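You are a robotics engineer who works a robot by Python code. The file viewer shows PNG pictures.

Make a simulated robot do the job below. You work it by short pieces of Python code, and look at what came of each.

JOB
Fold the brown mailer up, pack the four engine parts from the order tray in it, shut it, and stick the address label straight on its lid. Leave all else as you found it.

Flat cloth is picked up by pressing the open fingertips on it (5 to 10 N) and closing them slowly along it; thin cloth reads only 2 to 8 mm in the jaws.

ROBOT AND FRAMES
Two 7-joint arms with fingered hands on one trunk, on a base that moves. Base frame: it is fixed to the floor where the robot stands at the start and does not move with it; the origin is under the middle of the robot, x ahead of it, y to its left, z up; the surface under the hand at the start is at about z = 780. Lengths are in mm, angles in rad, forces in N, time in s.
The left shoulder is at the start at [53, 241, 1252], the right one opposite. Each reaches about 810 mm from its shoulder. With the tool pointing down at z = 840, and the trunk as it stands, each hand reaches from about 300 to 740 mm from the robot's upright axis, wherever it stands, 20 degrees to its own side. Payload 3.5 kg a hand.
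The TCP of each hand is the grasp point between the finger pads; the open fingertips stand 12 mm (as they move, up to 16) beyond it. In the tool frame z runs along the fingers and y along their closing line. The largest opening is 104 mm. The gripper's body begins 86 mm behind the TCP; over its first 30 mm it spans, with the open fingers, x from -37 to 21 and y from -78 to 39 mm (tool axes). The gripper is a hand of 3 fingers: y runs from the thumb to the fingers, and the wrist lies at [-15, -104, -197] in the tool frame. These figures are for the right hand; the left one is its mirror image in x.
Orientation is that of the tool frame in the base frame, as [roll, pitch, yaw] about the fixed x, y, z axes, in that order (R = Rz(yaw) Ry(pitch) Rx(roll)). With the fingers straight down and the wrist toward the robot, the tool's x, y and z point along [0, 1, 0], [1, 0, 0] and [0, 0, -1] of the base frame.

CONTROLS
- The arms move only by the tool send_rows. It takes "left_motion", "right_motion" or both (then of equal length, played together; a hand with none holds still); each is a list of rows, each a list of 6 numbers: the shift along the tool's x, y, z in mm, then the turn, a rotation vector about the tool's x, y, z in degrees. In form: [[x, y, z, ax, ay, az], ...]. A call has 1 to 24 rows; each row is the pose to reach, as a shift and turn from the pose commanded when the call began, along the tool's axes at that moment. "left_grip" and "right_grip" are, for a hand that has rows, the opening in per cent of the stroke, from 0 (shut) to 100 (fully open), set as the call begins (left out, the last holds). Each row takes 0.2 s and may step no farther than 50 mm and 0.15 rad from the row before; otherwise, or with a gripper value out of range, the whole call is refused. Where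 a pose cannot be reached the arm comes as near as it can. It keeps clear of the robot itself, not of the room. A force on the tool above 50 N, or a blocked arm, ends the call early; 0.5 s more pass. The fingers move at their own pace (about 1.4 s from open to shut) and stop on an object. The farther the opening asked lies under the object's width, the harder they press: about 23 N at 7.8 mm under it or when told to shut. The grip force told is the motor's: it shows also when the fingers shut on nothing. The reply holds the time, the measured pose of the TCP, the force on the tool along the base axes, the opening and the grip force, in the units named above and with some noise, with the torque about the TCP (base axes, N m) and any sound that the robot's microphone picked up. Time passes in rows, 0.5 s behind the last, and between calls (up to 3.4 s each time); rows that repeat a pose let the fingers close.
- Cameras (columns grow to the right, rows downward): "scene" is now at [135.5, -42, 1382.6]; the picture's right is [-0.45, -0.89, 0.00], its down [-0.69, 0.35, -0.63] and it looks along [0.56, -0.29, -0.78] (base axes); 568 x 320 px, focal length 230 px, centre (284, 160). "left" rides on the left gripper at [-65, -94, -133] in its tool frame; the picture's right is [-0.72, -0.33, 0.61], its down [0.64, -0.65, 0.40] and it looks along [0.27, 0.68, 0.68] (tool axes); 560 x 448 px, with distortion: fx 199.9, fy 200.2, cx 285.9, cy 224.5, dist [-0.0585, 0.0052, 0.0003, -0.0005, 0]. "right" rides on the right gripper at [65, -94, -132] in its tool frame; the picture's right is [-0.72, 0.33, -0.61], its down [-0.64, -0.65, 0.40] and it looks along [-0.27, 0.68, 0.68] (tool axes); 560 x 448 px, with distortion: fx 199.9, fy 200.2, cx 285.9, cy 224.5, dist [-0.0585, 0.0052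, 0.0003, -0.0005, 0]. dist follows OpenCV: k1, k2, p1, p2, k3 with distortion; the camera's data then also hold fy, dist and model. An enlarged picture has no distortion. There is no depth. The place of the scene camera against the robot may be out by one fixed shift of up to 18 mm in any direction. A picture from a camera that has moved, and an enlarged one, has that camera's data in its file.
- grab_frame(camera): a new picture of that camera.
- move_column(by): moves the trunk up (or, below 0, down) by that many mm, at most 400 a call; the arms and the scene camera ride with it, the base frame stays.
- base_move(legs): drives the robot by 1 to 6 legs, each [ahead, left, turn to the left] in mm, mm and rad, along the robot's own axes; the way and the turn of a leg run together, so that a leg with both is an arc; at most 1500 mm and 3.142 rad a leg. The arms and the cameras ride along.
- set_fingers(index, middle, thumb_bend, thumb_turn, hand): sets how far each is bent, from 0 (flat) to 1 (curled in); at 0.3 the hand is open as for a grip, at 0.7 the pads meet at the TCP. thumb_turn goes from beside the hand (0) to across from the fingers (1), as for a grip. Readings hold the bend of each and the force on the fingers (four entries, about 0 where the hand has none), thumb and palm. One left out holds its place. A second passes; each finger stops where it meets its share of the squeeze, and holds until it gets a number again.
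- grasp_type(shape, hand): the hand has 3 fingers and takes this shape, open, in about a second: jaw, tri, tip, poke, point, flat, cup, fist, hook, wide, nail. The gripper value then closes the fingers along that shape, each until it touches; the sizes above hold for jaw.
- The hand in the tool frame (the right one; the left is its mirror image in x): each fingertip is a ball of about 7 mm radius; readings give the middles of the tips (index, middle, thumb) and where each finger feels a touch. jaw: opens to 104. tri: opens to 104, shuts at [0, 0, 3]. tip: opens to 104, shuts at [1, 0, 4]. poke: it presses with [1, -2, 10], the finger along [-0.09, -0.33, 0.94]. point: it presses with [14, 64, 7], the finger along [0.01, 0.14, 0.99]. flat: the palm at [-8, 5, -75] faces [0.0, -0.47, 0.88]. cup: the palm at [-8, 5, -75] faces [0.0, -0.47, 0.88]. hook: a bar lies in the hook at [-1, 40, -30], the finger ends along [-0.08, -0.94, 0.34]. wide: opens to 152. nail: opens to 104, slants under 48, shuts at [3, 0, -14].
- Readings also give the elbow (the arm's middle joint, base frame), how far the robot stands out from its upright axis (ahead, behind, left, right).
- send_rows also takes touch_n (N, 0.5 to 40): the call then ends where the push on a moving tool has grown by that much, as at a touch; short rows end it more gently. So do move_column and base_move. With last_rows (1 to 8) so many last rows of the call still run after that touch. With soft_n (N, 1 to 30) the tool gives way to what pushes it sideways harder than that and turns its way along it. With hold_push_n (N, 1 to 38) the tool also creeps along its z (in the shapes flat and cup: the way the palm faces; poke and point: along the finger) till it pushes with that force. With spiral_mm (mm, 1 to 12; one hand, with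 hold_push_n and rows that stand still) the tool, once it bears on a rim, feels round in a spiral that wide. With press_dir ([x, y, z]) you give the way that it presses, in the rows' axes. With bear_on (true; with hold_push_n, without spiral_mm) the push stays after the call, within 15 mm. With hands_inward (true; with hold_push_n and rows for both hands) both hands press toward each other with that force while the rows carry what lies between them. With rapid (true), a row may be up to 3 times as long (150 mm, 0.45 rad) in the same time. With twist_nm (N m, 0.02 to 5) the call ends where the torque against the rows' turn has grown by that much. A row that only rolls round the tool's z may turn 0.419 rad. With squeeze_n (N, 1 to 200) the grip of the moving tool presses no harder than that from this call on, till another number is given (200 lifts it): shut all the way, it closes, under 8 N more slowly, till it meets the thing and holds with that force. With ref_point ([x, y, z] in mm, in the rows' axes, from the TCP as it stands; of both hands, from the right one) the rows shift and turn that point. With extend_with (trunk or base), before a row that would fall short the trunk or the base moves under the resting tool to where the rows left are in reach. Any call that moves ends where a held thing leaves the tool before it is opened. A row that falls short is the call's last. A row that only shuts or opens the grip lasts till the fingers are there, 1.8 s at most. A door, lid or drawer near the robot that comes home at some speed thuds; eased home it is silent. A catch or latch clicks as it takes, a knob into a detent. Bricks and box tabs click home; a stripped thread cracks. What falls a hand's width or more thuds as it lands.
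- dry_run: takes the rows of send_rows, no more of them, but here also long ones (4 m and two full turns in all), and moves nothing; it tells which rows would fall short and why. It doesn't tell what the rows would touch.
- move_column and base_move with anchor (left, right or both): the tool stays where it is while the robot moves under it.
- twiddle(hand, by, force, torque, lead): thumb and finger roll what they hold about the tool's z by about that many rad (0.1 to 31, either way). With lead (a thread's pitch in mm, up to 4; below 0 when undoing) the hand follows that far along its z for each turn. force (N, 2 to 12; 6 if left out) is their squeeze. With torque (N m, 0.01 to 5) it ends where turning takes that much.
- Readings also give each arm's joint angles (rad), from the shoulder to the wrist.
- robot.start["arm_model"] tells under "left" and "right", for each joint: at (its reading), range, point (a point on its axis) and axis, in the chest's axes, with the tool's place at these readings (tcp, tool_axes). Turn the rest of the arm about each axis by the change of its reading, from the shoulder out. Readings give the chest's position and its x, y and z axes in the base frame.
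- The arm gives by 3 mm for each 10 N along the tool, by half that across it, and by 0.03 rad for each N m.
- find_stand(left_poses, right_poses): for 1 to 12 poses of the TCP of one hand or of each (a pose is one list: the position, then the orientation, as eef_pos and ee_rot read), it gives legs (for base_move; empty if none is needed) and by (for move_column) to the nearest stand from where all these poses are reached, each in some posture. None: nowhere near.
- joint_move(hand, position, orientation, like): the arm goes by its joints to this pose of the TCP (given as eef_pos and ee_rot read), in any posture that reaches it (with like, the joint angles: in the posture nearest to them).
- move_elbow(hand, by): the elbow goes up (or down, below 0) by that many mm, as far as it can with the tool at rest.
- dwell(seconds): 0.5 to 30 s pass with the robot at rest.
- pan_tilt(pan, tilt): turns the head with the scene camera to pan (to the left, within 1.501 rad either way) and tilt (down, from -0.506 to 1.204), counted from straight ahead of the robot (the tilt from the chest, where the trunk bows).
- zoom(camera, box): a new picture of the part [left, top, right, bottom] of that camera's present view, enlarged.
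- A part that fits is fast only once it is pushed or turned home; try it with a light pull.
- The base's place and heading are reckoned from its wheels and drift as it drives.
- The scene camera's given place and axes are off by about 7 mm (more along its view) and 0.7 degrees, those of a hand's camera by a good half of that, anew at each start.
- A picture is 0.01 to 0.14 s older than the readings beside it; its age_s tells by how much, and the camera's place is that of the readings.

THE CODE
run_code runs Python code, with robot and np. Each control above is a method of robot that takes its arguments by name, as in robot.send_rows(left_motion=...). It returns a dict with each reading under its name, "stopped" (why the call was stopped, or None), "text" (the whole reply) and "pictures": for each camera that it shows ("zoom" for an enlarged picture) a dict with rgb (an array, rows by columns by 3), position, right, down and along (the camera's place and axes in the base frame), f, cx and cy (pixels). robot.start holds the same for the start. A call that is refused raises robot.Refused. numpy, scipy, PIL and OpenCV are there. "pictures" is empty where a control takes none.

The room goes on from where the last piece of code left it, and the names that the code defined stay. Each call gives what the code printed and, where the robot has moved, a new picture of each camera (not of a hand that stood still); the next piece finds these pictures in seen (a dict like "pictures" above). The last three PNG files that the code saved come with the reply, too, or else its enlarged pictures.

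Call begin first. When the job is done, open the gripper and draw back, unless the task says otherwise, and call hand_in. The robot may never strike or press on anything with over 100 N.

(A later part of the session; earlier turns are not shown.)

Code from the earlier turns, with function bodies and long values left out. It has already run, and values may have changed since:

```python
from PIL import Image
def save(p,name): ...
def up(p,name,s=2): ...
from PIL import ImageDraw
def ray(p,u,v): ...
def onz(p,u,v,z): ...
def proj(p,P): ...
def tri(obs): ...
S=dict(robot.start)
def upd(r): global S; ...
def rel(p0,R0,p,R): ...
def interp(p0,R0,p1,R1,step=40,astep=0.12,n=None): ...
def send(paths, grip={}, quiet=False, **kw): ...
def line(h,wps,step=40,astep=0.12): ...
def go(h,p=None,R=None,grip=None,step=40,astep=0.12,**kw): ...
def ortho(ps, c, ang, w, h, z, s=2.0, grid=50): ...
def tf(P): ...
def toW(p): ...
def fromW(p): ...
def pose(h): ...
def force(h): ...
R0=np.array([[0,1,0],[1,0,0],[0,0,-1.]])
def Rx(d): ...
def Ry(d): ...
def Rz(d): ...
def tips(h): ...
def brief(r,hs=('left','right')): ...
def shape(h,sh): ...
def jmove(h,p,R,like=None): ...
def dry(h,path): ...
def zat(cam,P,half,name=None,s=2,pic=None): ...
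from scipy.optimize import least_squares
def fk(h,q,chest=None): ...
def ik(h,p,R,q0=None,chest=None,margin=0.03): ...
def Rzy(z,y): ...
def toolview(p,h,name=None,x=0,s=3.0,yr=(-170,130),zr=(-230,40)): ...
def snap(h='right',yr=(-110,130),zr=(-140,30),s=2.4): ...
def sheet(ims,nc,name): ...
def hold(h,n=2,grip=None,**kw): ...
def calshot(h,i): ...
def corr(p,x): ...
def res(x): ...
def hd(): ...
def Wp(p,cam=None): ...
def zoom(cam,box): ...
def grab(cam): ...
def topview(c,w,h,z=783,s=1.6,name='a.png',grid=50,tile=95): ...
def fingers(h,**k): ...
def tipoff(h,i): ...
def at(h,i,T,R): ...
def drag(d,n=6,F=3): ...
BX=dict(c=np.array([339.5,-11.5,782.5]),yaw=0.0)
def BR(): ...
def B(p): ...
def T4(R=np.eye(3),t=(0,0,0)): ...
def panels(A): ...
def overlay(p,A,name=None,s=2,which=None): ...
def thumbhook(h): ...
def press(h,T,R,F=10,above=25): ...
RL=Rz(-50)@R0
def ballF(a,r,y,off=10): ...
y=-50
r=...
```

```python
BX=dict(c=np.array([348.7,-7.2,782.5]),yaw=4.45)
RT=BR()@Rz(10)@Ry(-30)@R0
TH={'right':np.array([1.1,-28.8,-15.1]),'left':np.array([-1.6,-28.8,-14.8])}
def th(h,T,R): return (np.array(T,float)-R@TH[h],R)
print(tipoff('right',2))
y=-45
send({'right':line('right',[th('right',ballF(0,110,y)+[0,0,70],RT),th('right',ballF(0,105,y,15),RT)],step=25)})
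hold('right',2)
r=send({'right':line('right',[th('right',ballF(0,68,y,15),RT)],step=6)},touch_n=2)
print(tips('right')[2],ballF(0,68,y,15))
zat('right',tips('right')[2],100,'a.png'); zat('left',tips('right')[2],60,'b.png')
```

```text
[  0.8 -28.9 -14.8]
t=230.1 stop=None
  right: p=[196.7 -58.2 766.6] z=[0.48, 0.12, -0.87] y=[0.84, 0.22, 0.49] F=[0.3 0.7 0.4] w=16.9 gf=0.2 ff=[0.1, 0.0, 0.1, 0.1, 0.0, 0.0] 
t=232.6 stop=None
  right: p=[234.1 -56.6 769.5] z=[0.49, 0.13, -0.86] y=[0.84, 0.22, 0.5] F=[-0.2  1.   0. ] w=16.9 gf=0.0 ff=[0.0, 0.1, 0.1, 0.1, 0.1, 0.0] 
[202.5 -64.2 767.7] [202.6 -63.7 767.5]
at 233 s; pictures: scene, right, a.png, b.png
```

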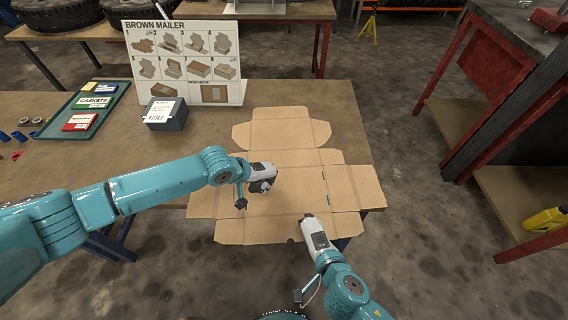

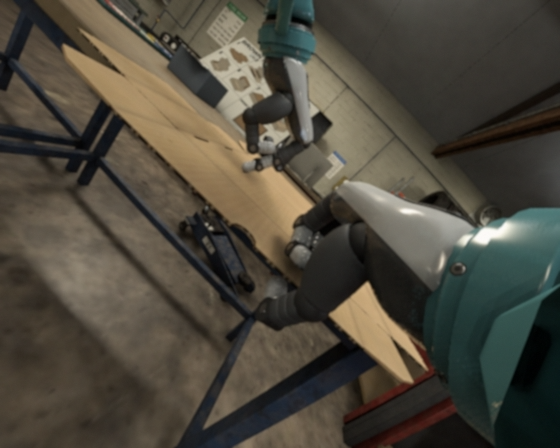

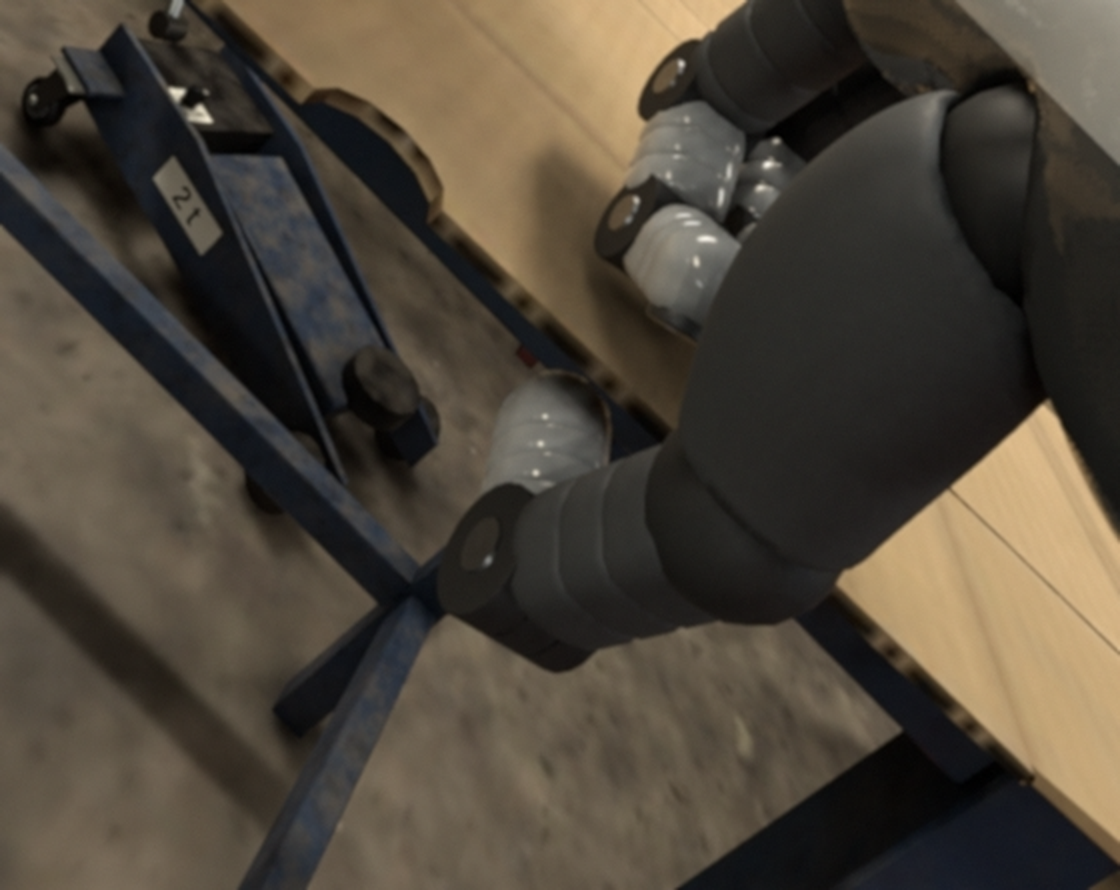

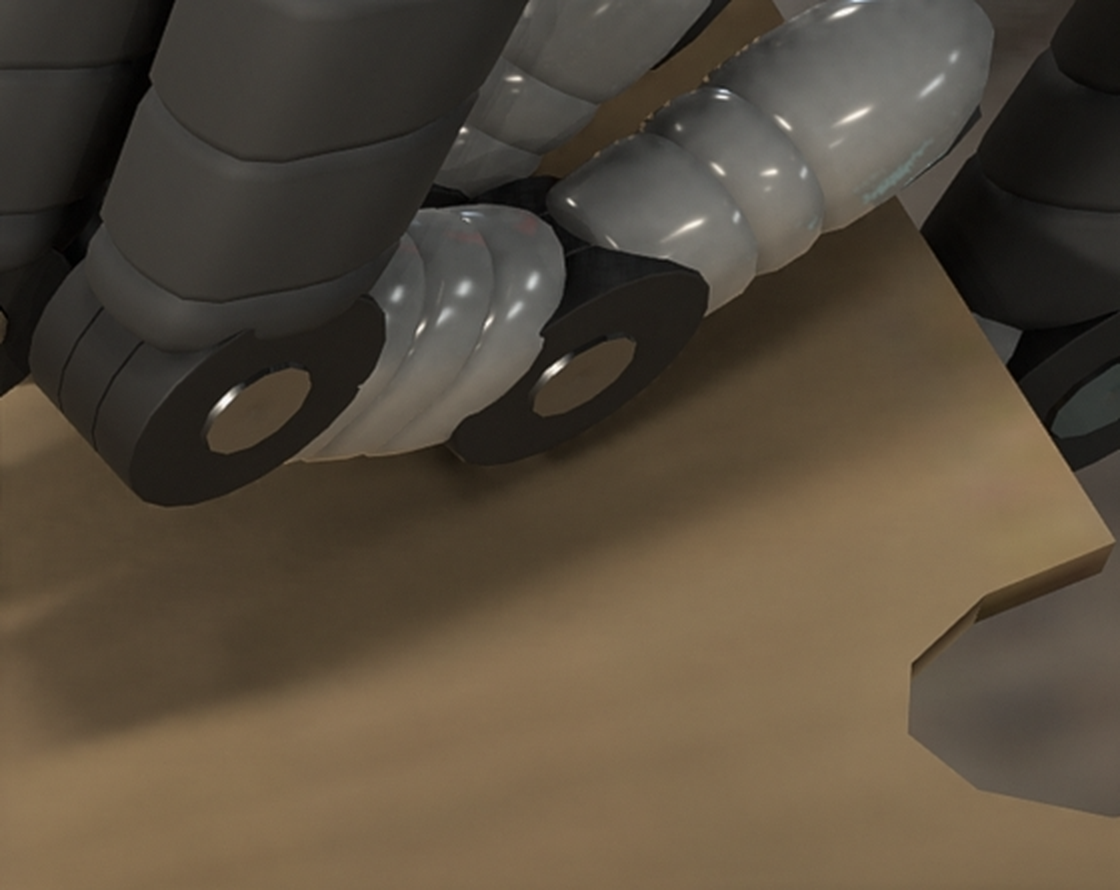

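```python
def poseF(a,y=-45,off=10):
    R=BR()@Rz(10)@Ry(np.interp(a,[0,90,130],[-30,0,15]))@R0
    return th('right',ballF(a,np.interp(a,[0,20,60],[68,67,63]),y,off),R)
def arcF(a0,a1,da=4):
    n=int(np.ceil(abs(a1-a0)/da)); path=[poseF(a) for a in np.linspace(a0,a1,n+1)]
    r=send({'right':path+[path[-1]]*2},quiet=True); print(a1,r['stopped'],force('right'),S['right_finger forces'],pose('right')[0]-path[-1][0],'L',force('left'))
    return r
for a0,a1 in((0,10),(10,20),(20,40),(40,60)):
    arcF(a0,a1)
    if np.linalg.norm(force('right'))>5: break
overlay(zoom('scene',[170,120,410,280]),dict(F=a1),'a.png'); overlay(grab('left'),dict(F=a1),'b.png')
```

```text
10 None [-0.7 -0.3 -1.5] [0.1, 0.1, 0.1, 0.1, 2.2, 0.0] [-0.3  0.6 -0.2] L [ 3.2  1.5 12.3]
20 None [-0.2 -0.3 -3.2] [0.0, 0.1, 0.0, 0.0, 4.0, 0.0] [-1.3 -1.6 -0.2] L [ 4.   0.1 12.7]
40 None [-2.7 -1.9 -2.7] [0.0, 0.0, 0.0, 0.1, 4.9, 0.0] [ 0.   1.  -2.4] L [ 3.8  0.  11.8]
60 None [-3.9 -1.6 -3.7] [0.0, 0.1, 0.0, 0.0, 4.4, 0.1] [ 0.3 -0.7  3.6] L [ 3.  -0.4 13.2]
at 239 s; pictures: scene, right, a.png, b.png
```

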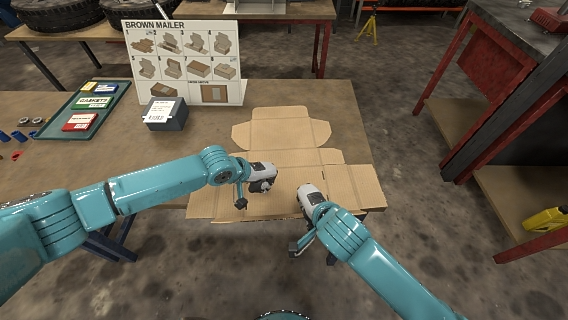

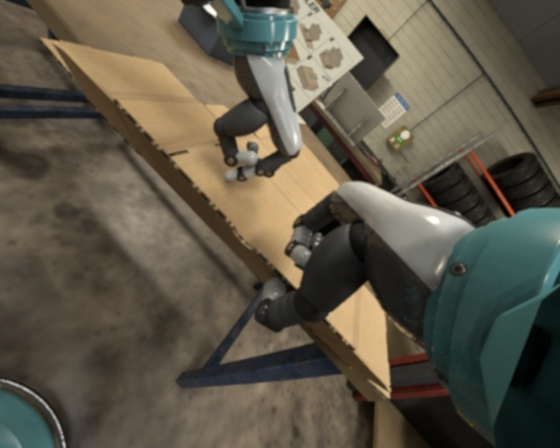

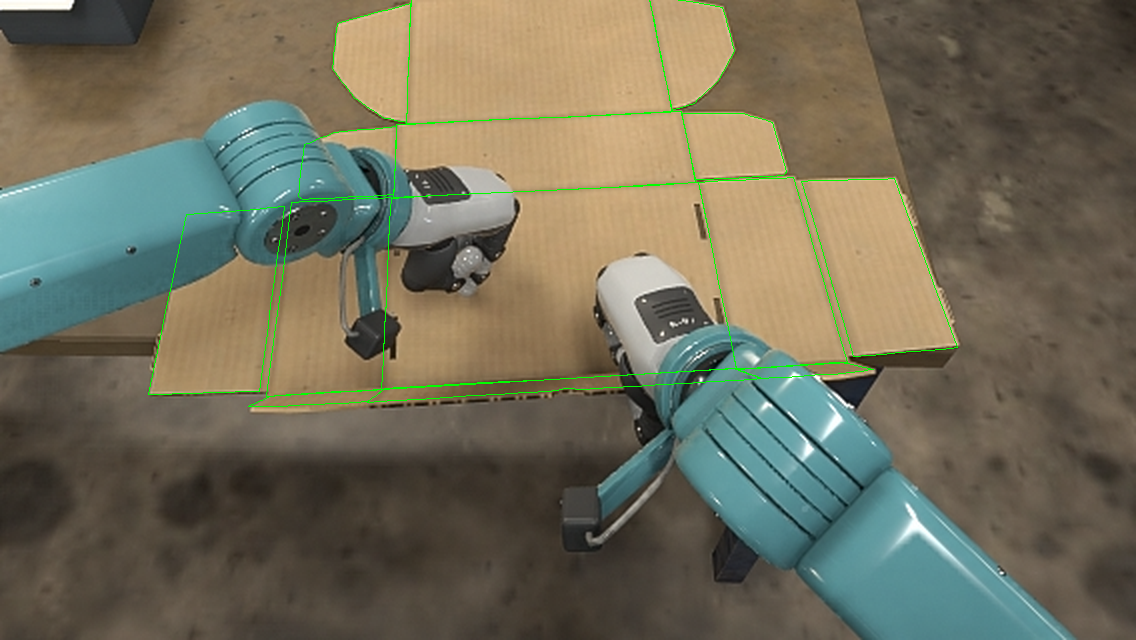

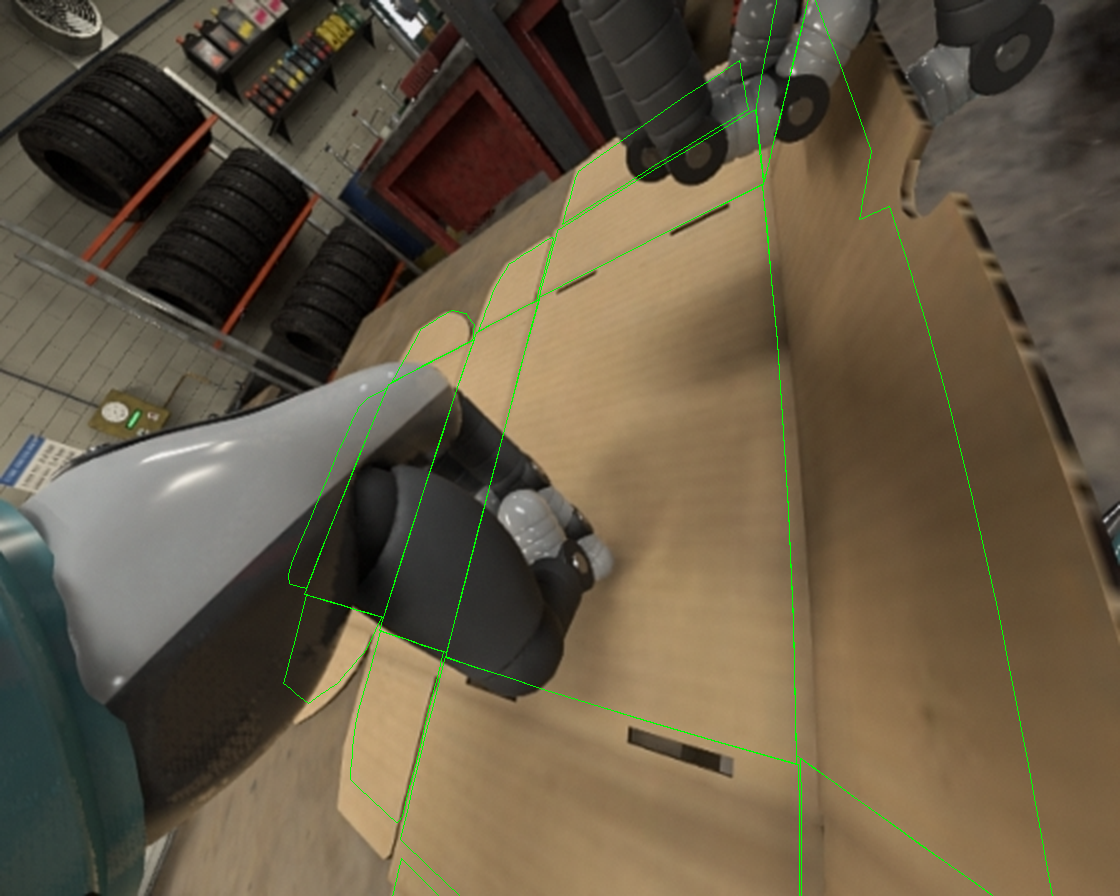

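```python
r=hold('left',4,hold_push_n=16,bear_on=True)
for a0,a1 in((60,75),(75,90),(90,110)):
    arcF(a0,a1)
    if np.linalg.norm(force('right'))>8: break
overlay(zoom('scene',[170,120,410,280]),dict(F=a1),'a.png')
for a0,a1 in((110,100),(100,90),(90,80),(80,70),(70,55)):
    arcF(a0,a1,5)
overlay(zoom('scene',[170,120,410,280]),dict(F=80),'b.png')
```

```text
75 None [-3.2 -1.7 -1.1] [0.1, 0.0, 0.1, 0.1, 4.2, 0.0] [-0.9  0.6 -0.4] L [ 4.4 -1.1 15.5]
90 None [-3.7 -0.2 -1.7] [0.0, 0.1, 0.0, 0.1, 3.4, 0.0] [ 0.9  1.1 -0. ] L [ 4.6 -0.8 16.1]
110 None [-4.  -1.6 -1.5] [0.1, 0.0, 0.0, 0.0, 3.6, 0.1] [-0.8 -0.   0.6] L [ 4.7 -1.6 15.6]
100 None [-1.7  1.   0.1] [0.0, 0.0, 0.0, 0.0, 2.0, 0.1] [ 0.5 -0.4  1. ] L [ 3.5 -1.8 15.2]
90 None [-1.7 -0.5  1.4] [0.1, 0.0, 0.0, 0.0, 2.1, 0.1] [ 0.3 -2.1 -1.3] L [ 3.9 -2.2 15.2]
80 None [-0.5 -0.4 -0.1] [0.0, 0.0, 0.0, 0.0, 0.6, 0.1] [-0.2  1.5 -0.3] L [ 2.9 -0.9 16. ]
70 None [ 0.   0.3 -0.8] [0.0, 0.0, 0.0, 0.1, 0.1, 0.0] [ 2.1 -0.1  0.5] L [ 2.1 -1.8 15.7]
55 None [-0.5  0.3 -0.7] [0.2, 0.0, 0.1, 0.0, 0.0, 0.1] [ 0.4  0.7 -2.5] L [ 3.1 -1.1 15.5]
at 253 s; pictures: scene, right, a.png, b.png
```

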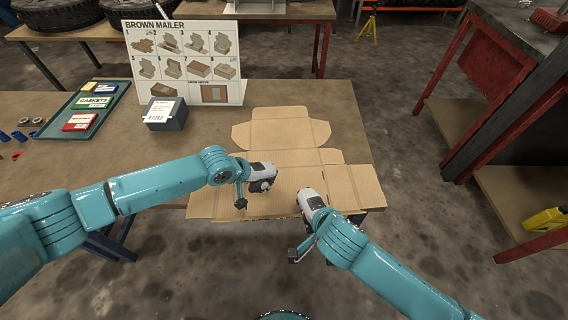

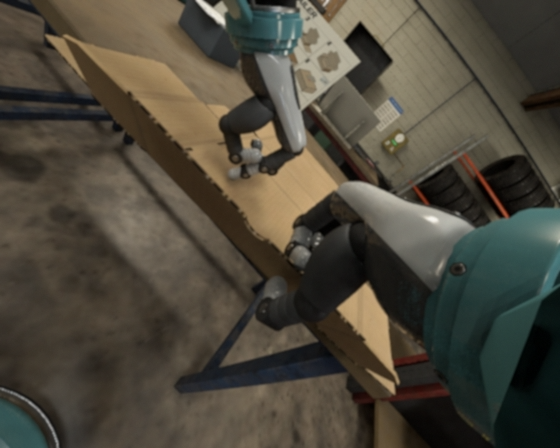

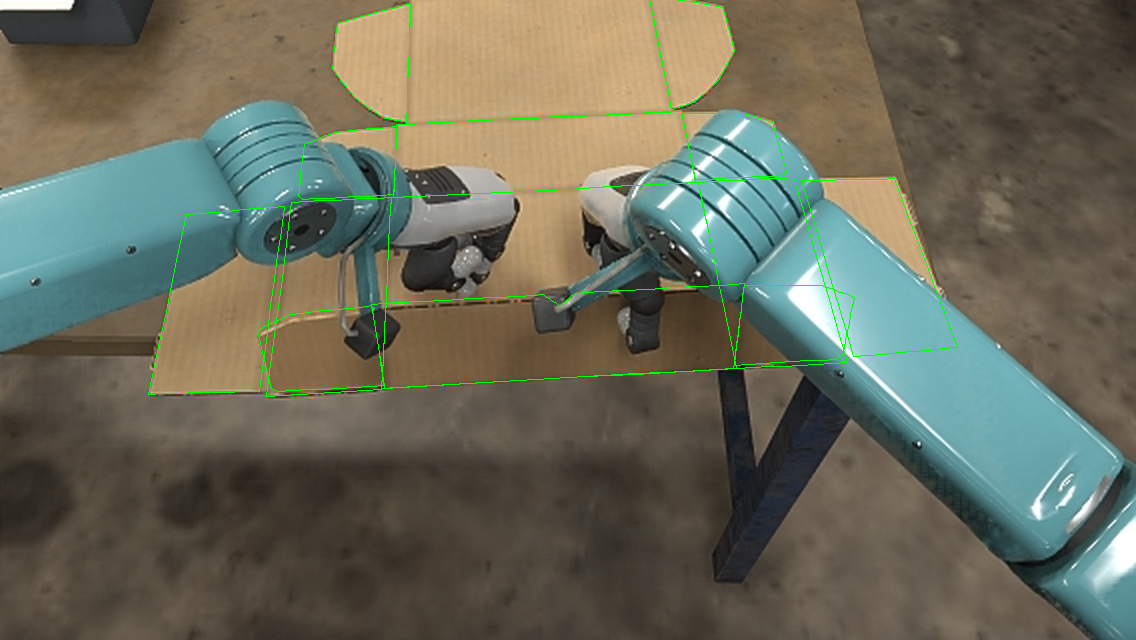

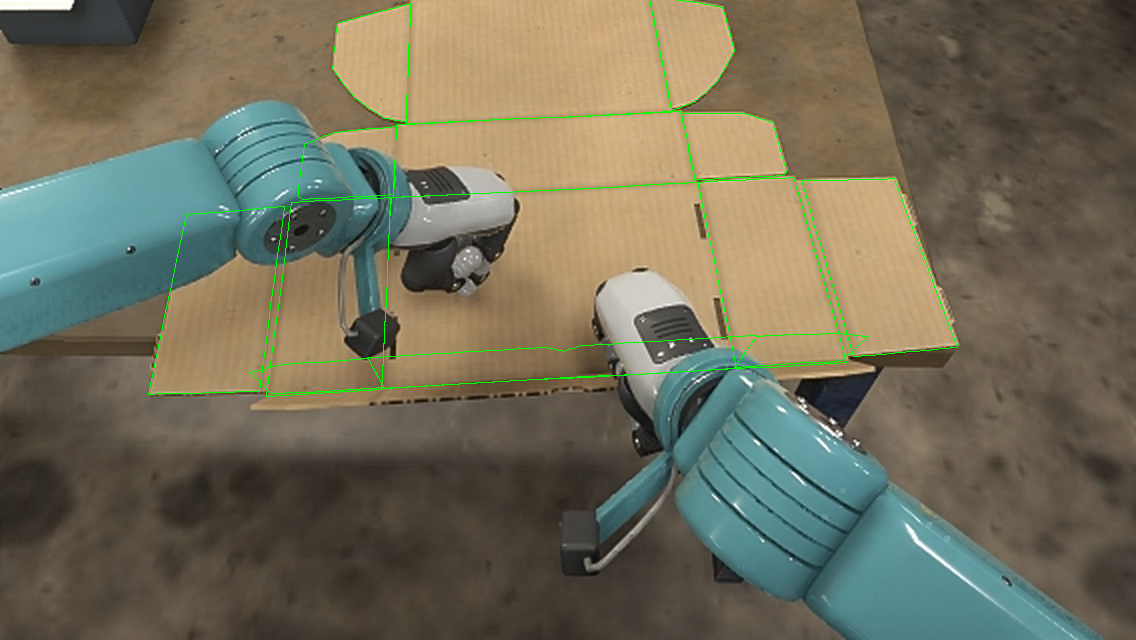

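```python
p,R=pose('right'); d=BR()@np.array([-np.cos(1.05),0,np.sin(1.05)])
send({'right':line('right',[(p+d*50,R),(p+d*50+[0,-120,30],R)],step=15)})
def angle_of(p,uv,key,loc,A={},rng=(-20,200)):
    # angle of crease `key` that brings point loc (in the panel's own frame) onto pixel uv
    best=[]
    for a in np.arange(rng[0],rng[1],0.5):
        M=panels({**A,key:a})[key][0]; e=np.linalg.norm(proj(p,(M@[loc[0],loc[1],0,1])[:3])[0]-uv); best.append((e,a))
    return min(best)
z1=zoom('scene',[200,170,380,271]); overlay(z1,dict(F=65),'a.png',which=['F','FL','FR'])
upd(robot.dwell(seconds=10))
z2=zoom('scene',[200,170,380,271]); overlay(z2,dict(F=65),'b.png',which=['F','FL','FR'])
```

```text
t=255.9 stop=None
  right: p=[ 231.4 -177.5  892.6] z=[0.2, 0.05, -0.98] y=[0.95, 0.24, 0.2] F=[ 0.1 -0.5  0.1] w=16.3 gf=0.1 ff=[0.0, 0.0, 0.0, 0.1, 0.0, 0.1]
at 266 s; pictures: scene, right, a.png, b.png
```

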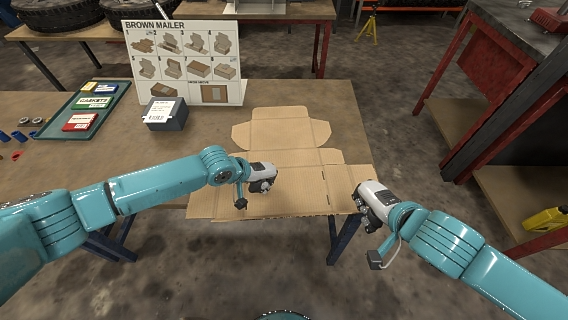

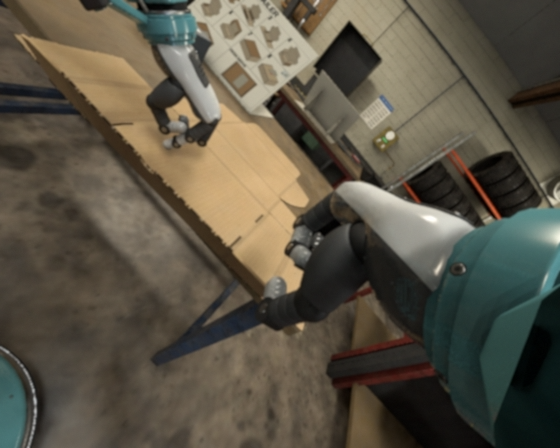

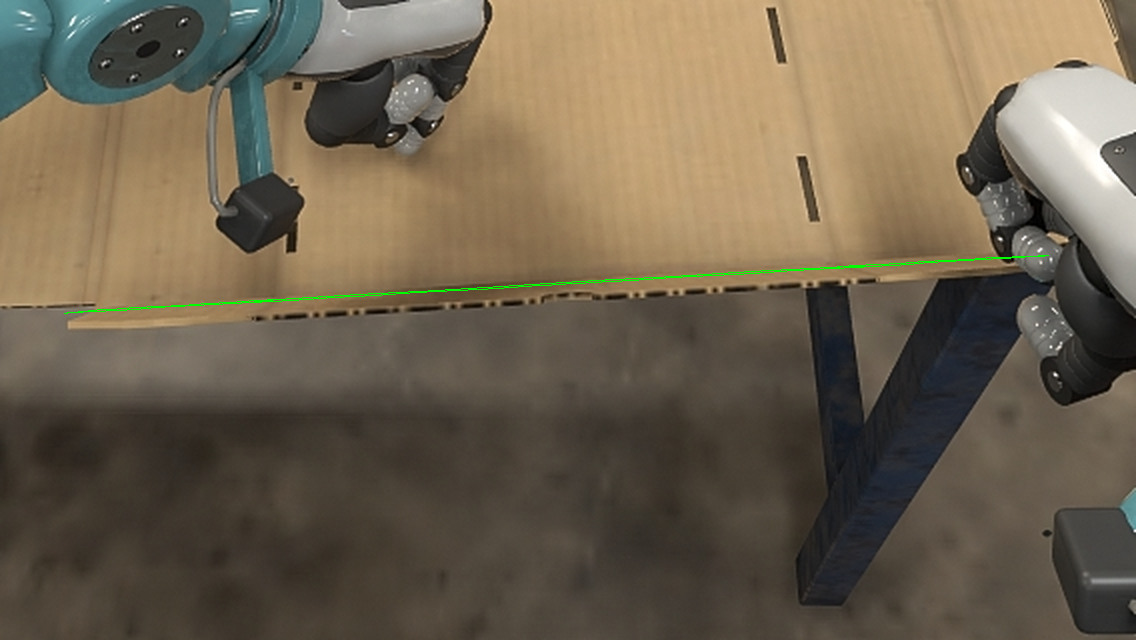

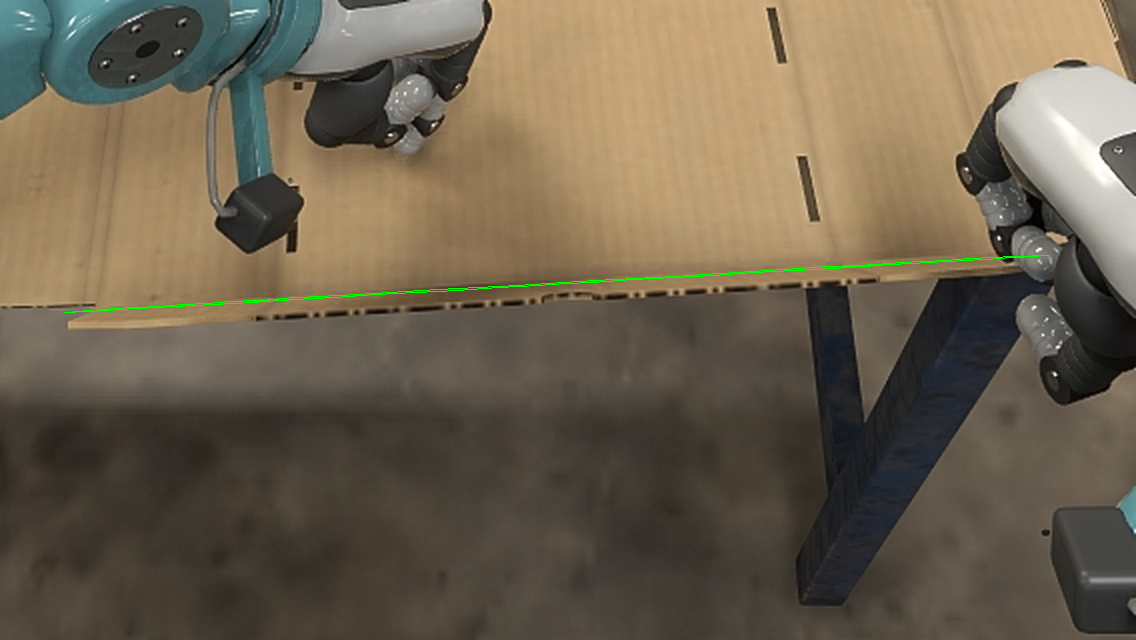

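```python
p,R=pose('left'); go('left',p+[0,0,20],R,quiet=True)
press('left',B([42,55,0]),RL,14,above=12)
def poseF(a,y=-45,off=10):
    R=BR()@Rz(10)@Ry(np.interp(a,[0,90,130,160],[-30,0,15,20]))@R0
    return th('right',ballF(a,np.interp(a,[0,20,60],[68,67,63]),y,off),R)
d=BR()@np.array([-np.cos(1.05),0,np.sin(1.05)])
p,R=poseF(60,off=14)
send({'right':line('right',[(p+d*50,R),(p,R)],step=15)})
for a0,a1 in((60,90),(90,115),(115,130),(130,145)):
    arcF(a0,a1)
    if np.linalg.norm(force('right'))>8: break
overlay(zoom('scene',[200,150,380,251]),dict(F=a1),'a.png',which=['F','FL','FR','base'])
for a0,a1 in((145,125),(125,110),(110,100),(100,92)):
    arcF(a0,a1,5)
p,R=pose('right'); send({'right':line('right',[(p+[-5,0,45],R),(p+[-5,-170,70],R)],step=15)})
z2=zoom('scene',[200,150,380,251]); overlay(z2,dict(F=90),'b.png',which=['F','FL','FR','base'])
```

```text
press left [381.5  53.4 791.3] [-0.6 -1.8 13.1]
t=273.1 stop=None
  right: p=[257.1 -56.1 820.8] z=[0.17, 0.04, -0.98] y=[0.95, 0.25, 0.17] F=[-0.   0.4  0.2] w=16.3 gf=0.0 ff=[0.1, 0.0, 0.0, 0.1, 0.0, 0.0] 
90 None [-1.6 -0.1 -0.4] [0.1, 0.1, 0.0, 0.0, 1.7, 0.0] [ 0.5  0.6 -0.9] L [-3.4  0.2 14.9]
115 None [-2.6 -0.9  0.1] [0.0, 0.0, 0.0, 0.1, 2.9, 0.0] [-3.4 -0.4 -0.6] L [-0.5  0.8 13.8]
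130 None [-4.1 -0.1  2.4] [0.0, 0.1, 0.1, 0.1, 4.8, 0.1] [ 1.7 -0.7  2.7] L [-0.   1.  15.5]
145 None [-8.  -2.2 11. ] [0.0, 0.1, 0.0, 0.0, 14.0, 0.0] [0.2 0.4 1.9] L [ 0.6  0.4 14. ]
125 None [-1.5 -0.2  1.9] [0.0, 0.1, 0.1, 0.0, 2.2, 0.1] [ 0.9 -1.5 -2.5] L [ 3.2 -3.5 10.3]
110 None [-0.7  0.3  0.5] [0.0, 0.0, 0.0, 0.0, 0.7, 0.0] [ 0.2  0.5 -0.6] L [ 3.8 -4.4 12.3]
100 None [-0.2 -0.4 -0.1] [0.1, 0.1, 0.0, 0.0, 0.1, 0.0] [ 0.   0.4 -1.4] L [ 3.7 -3.9 12.3]
92 None [-0.1 -0.8 -0.4] [0.2, 0.0, 0.0, 0.0, 0.0, 0.0] [-0.6  0.5  0.4] L [ 3.2 -3.9 13.4]
t=290.2 stop=None
  right: p=[ 284.4 -222.7  901.6] z=[-0.02, -0.01, -1.0] y=[0.97, 0.25, -0.02] F=[-0.   0.1 -0.8] w=16.8 gf=0.0 ff=[0.1, 0.0, 0.0, 0.0, 0.1, 0.0]
at 290 s; pictures: scene, right, left, a.png, b.png
```

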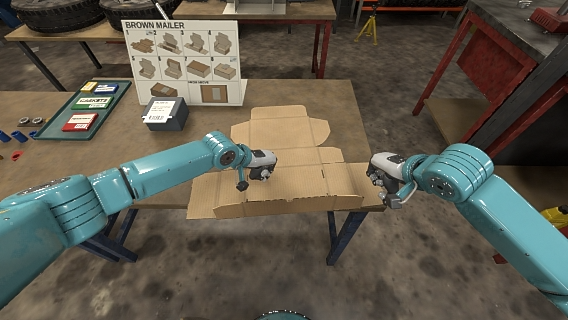

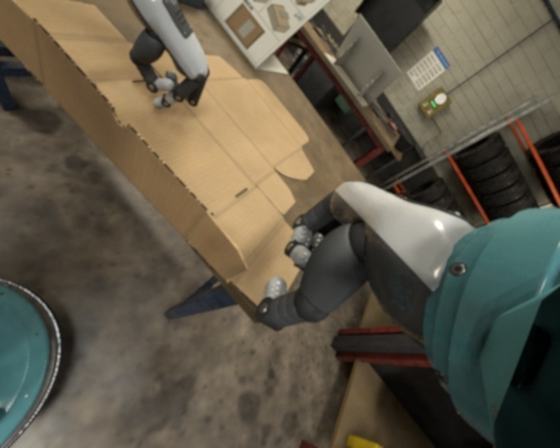

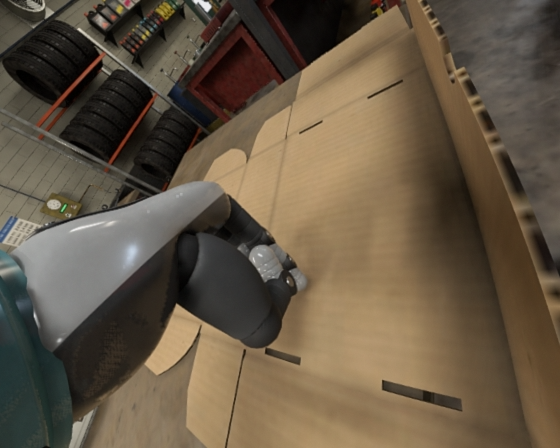

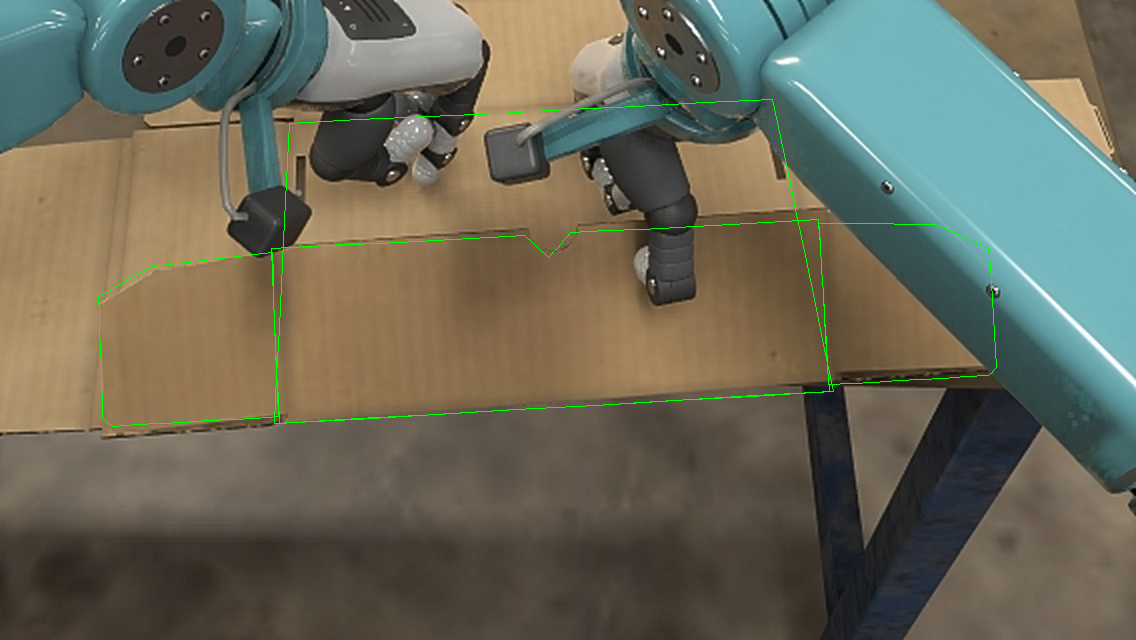

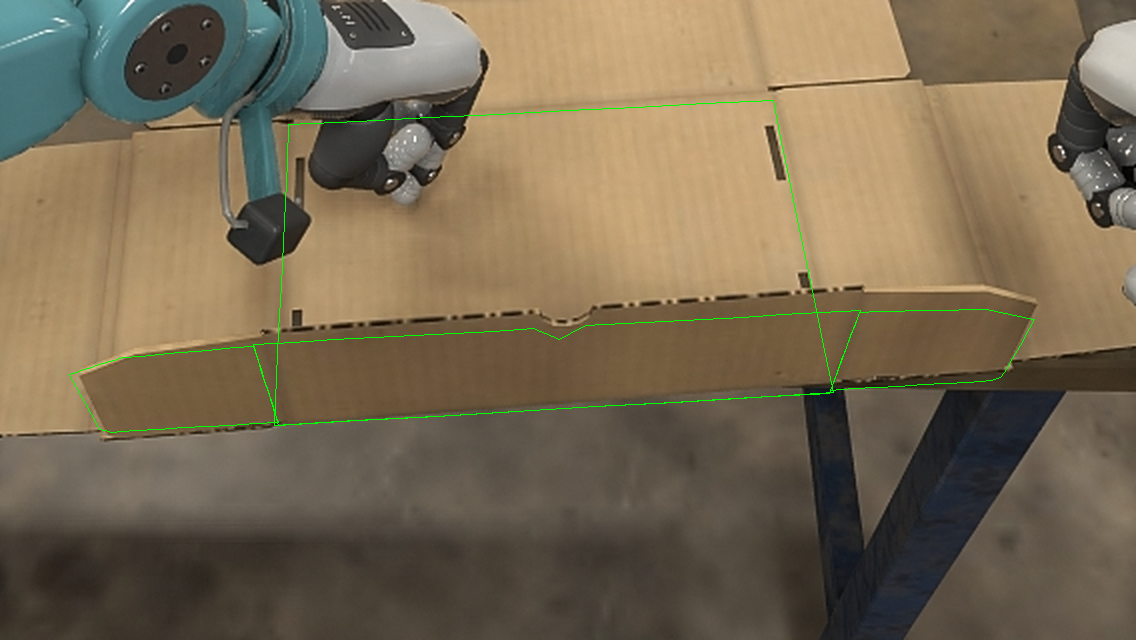

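```python
p,R=pose('left'); send({'left':line('left',[(p+[0,0,110],R),([330,200,930],Rz(-10)@R0)],step=30)})
shape('left','jaw')
im=topview([450,-20],640,600,s=1.6,tile=190)
z2=zoom('scene',[200,150,380,251]); overlay(z2,dict(F=95),'b.png',which=['F','FL','FR','base'])
```

```text
t=292.8 stop=None
  left: p=[328.6 202.6 922. ] z=[-0.0, 0.01, -1.0] y=[0.98, -0.17, -0.0] F=[ 0.3 -1.   1. ] w=0.1 gf=0.0 ff=[0.0, 0.0, 0.1, 0.0, 0.1, 0.0]
at 294 s; pictures: scene, left, a.png, b.png
```

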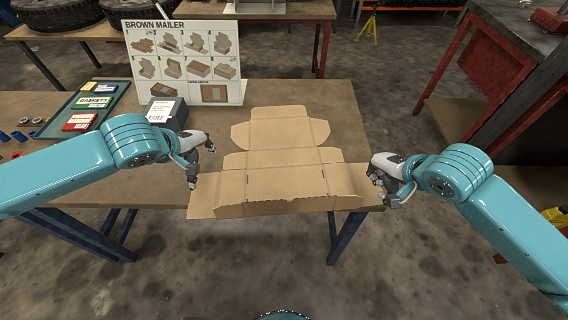

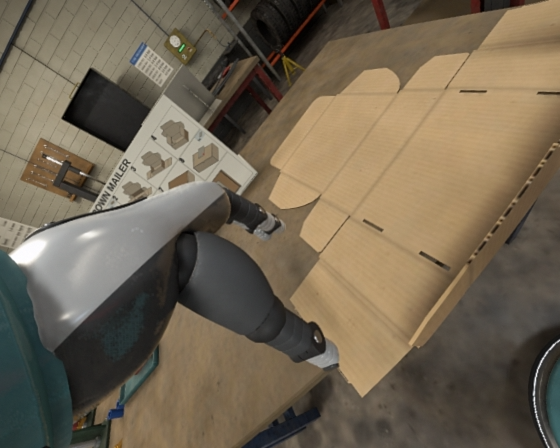

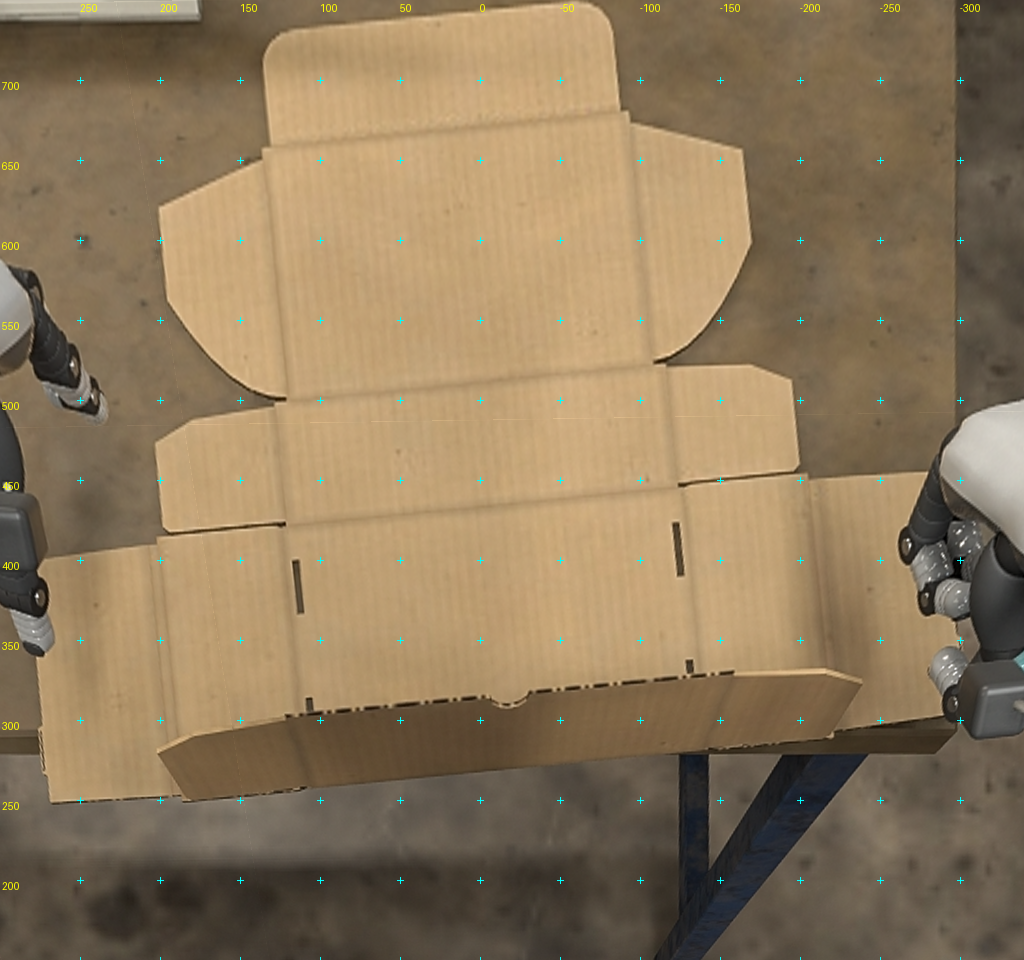

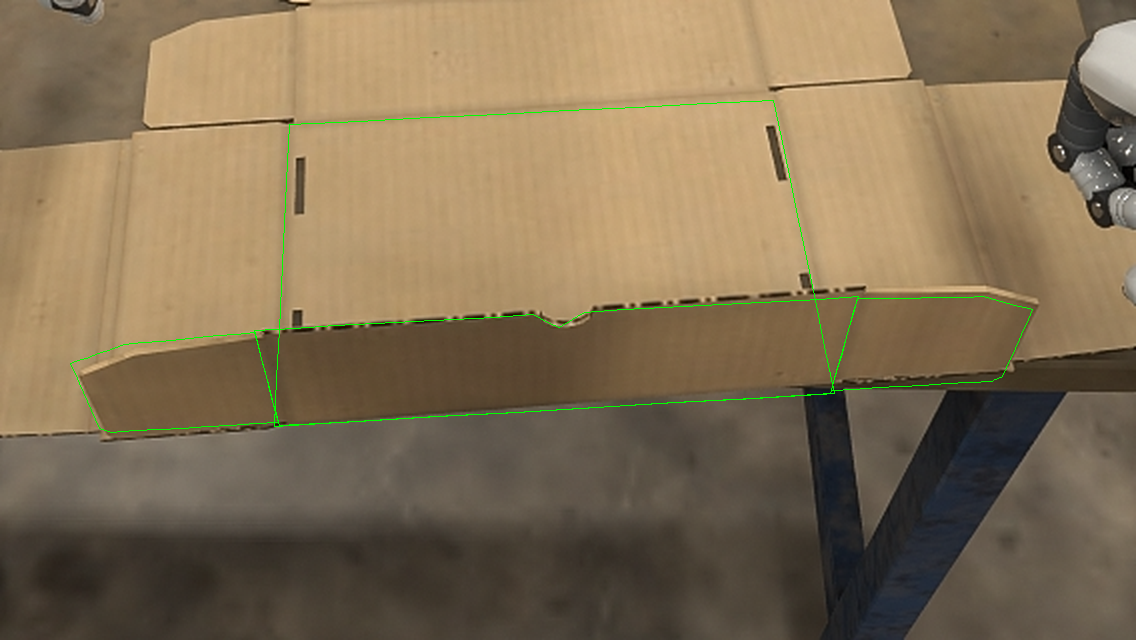

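```python
BX=dict(c=np.array([352.5,-9.2,782.5]),yaw=5.57); A=dict(F=93)
go('right',[280,-420,1000],Rz(30)@R0,quiet=True)
RG=BR()@R0; G=np.array([-79.5,45,56])
go('left',B(G+[0,0,70]),RG,grip=45); go('left',B(G),RG,step=20); hold('left',2)
print(pose('left')[0]-B(G))
r=hold('left',8,grip=0,squeeze_n=10); brief(r,['left'])
def carry(h,c,yaw,step=10,astep=0.03,**kw):
    p,R=pose(h); loc=BR().T@(p-BX['c']); Rl=BR().T@R
    c0,y0=BX['c'].copy(),BX['yaw']; c=np.array([c[0],c[1],c0[2]])
    n=int(max(2,np.ceil(np.linalg.norm(c-c0)/step),np.ceil(np.radians(abs(yaw-y0))/astep)))
    path=[(c0+(c-c0)*t+Rz(y0+(yaw-y0)*t)@loc,Rz(y0+(yaw-y0)*t)@Rl) for t in np.arange(1,n+1)/n]
    r=send({h:path+[path[-1]]},**kw); BX['c']=c; BX['yaw']=yaw; return r
carry('left',[340,-70],0)
overlay(zoom('scene',[150,70,450,239]),A,'a.png')
```

```text
t=297.5 stop=None
  left: p=[271.   27.9 909.3] z=[-0.01, 0.0, -1.0] y=[0.99, 0.1, -0.01] F=[ 0.3 -0.4  0. ] w=43.0 gf=0.1 ff=[0.1, 0.1, 0.1, 0.1, 0.1, 0.0] 
t=298.8 stop=None
  left: p=[267.5  29.3 836.6] z=[0.0, -0.01, -1.0] y=[1.0, 0.1, 0.0] F=[ 0.3 -0.2 -0.4] w=46.7 gf=0.1 ff=[0.1, 0.0, 0.0, 0.0, 0.0, 0.0] 
[-1.4  1.2 -1.7]
t=302.9 stop=None
  left: p=[267.8  29.  837.1] z=[0.0, -0.01, -1.0] y=[1.0, 0.1, 0.0] F=[-0.6 -0.1  0.1] w=0.0 gf=10.2 ff=[5.2, 4.2, 0.1, 0.0, 9.7, 0.0] 
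t=304.8 stop=None
  left: p=[259.6 -25.4 837.9] z=[-0.0, -0.0, -1.0] y=[1.0, -0.0, -0.0] F=[-0.  -0.3  0.3] w=0.0 gf=10.0 ff=[7.3, 2.5, 0.0, 0.0, 9.9, 0.0]
at 305 s; pictures: scene, right, left, a.png
```

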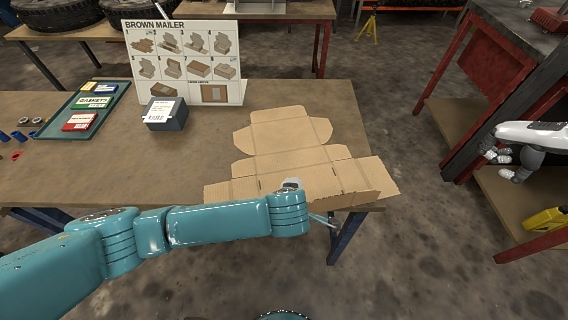

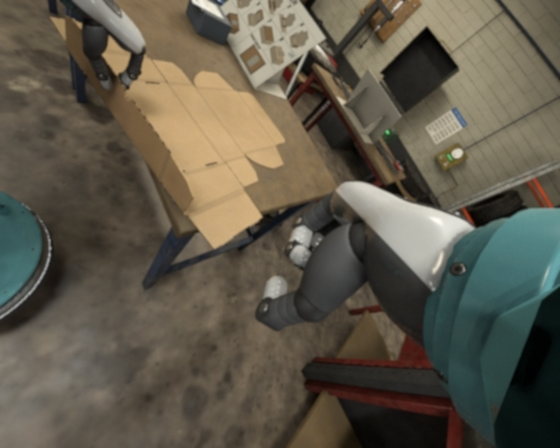

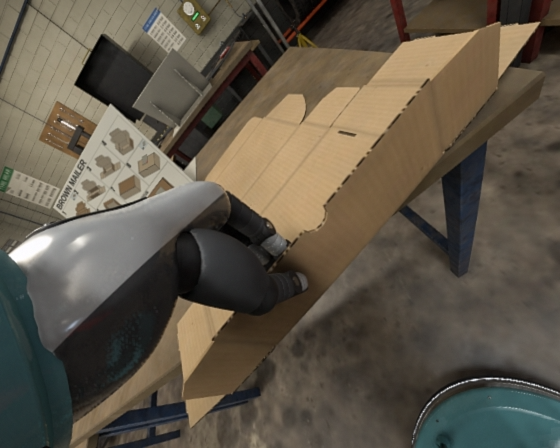

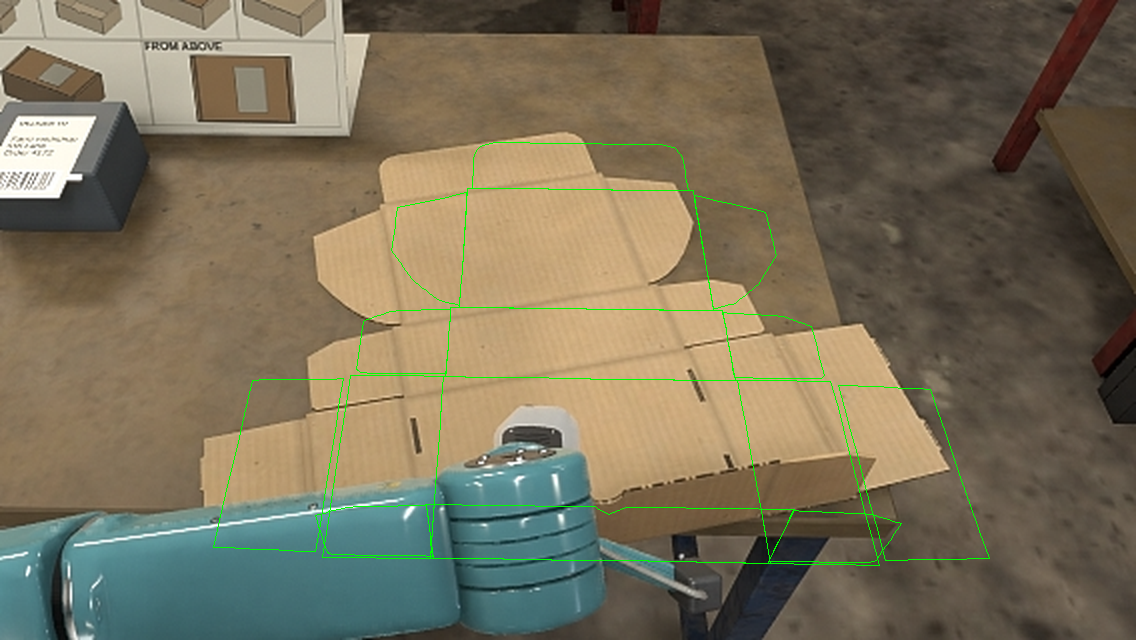

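```python
def fit(obs,free=(),pose_free=True,s=2):
    # obs: (pic,panel,(a,b),(u,v)) with u,v in the s-times enlarged picture
    global A
    x0=np.r_[BX['c'][:2],BX['yaw'],[A.get(k,0) for k in free]]; keep=x0[:3].copy()
    def setx(x):
        if not pose_free: x=np.r_[keep,x[3:]]
        BX['c']=np.array([x[0],x[1],BX['c'][2]]); BX['yaw']=float(x[2])
        for k,v in zip(free,x[3:]): A[k]=float(v)
    def f(x):
        setx(x); P=panels(A); o=[]
        for p,n,ab,uv in obs:
            Q=(P[n][0]@[ab[0],ab[1],0,1])[:3]
            o+=list((proj(p,Q)[0]-np.array(uv)/s)*np.linalg.norm(Q-p['position'])/p['f'])
        return np.r_[o,(x-x0)*1e-3]
    r=least_squares(f,x0); setx(r.x); print('fit',BX['c'],round(BX['yaw'],2),{k:round(A[k],1) for k in free},'res',np.round(r.fun[:2*len(obs)],1))
z=zoom('scene',[150,70,450,239])
fit([(z,'Lid',(159,-115),(601,172)),(z,'DL',(129,68.5),(314,237)),(z,'base',(82,-123),(685,347)),(z,'base',(82,123),(402,397)),(z,'IR',(-76,-76.6),(949,469)),(z,'F',(-77,-123),(779,461))],['F'])
shape('right','jaw')
RG=BR()@R0; G=np.array([-80,-90,56])
go('right',B(G+[0,0,75]),RG,grip=45); go('right',B(G),RG,step=15,touch_n=3); hold('right',2)
r=hold('right',8,grip=0,squeeze_n=10); brief(r)
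overlay(zoom('scene',[150,70,450,239]),A,'a.png')
```

```text
fit [348.4 -52.2 782.5] 13.03 {'F': 92.4} res [-0.1  0.6 -0.9 -1.3 -0.7  1.2  2.4  0.1 -1.1  0.1  0.4 -0.2]
t=308.6 stop=None
  right: p=[ 290.1 -157.   912. ] z=[-0.0, 0.0, -1.0] y=[0.97, 0.23, -0.0] F=[-0.6  0.2  0.1] w=46.5 gf=0.1 ff=[0.1, 0.0, 0.0, 0.0, 0.0, 0.1] 
t=312.0 stop=None
  right: p=[ 289.9 -159.3  839.9] z=[-0.0, 0.0, -1.0] y=[0.97, 0.23, -0.0] F=[-0.1  0.1 -0.4] w=46.5 gf=0.0 ff=[0.0, 0.0, 0.1, 0.0, 0.0, 0.0] 
t=315.9 stop=None
  left: p=[260.  -25.6 837.7] z=[0.0, -0.01, -1.0] y=[1.0, 0.0, 0.0] F=[ 1.3 -0.2 -0.1] w=0.0 gf=10.1 ff=[8.6, 2.2, 0.0, 0.0, 9.6, 0.1]
  right: p=[ 289.6 -159.4  839.8] z=[-0.0, 0.0, -1.0] y=[0.97, 0.23, -0.0] F=[-2.1  0.2  0.3] w=0.0 gf=9.9 ff=[4.8, 4.7, 0.0, 0.0, 10.5, 0.1]
at 316 s; pictures: scene, right, a.png
```

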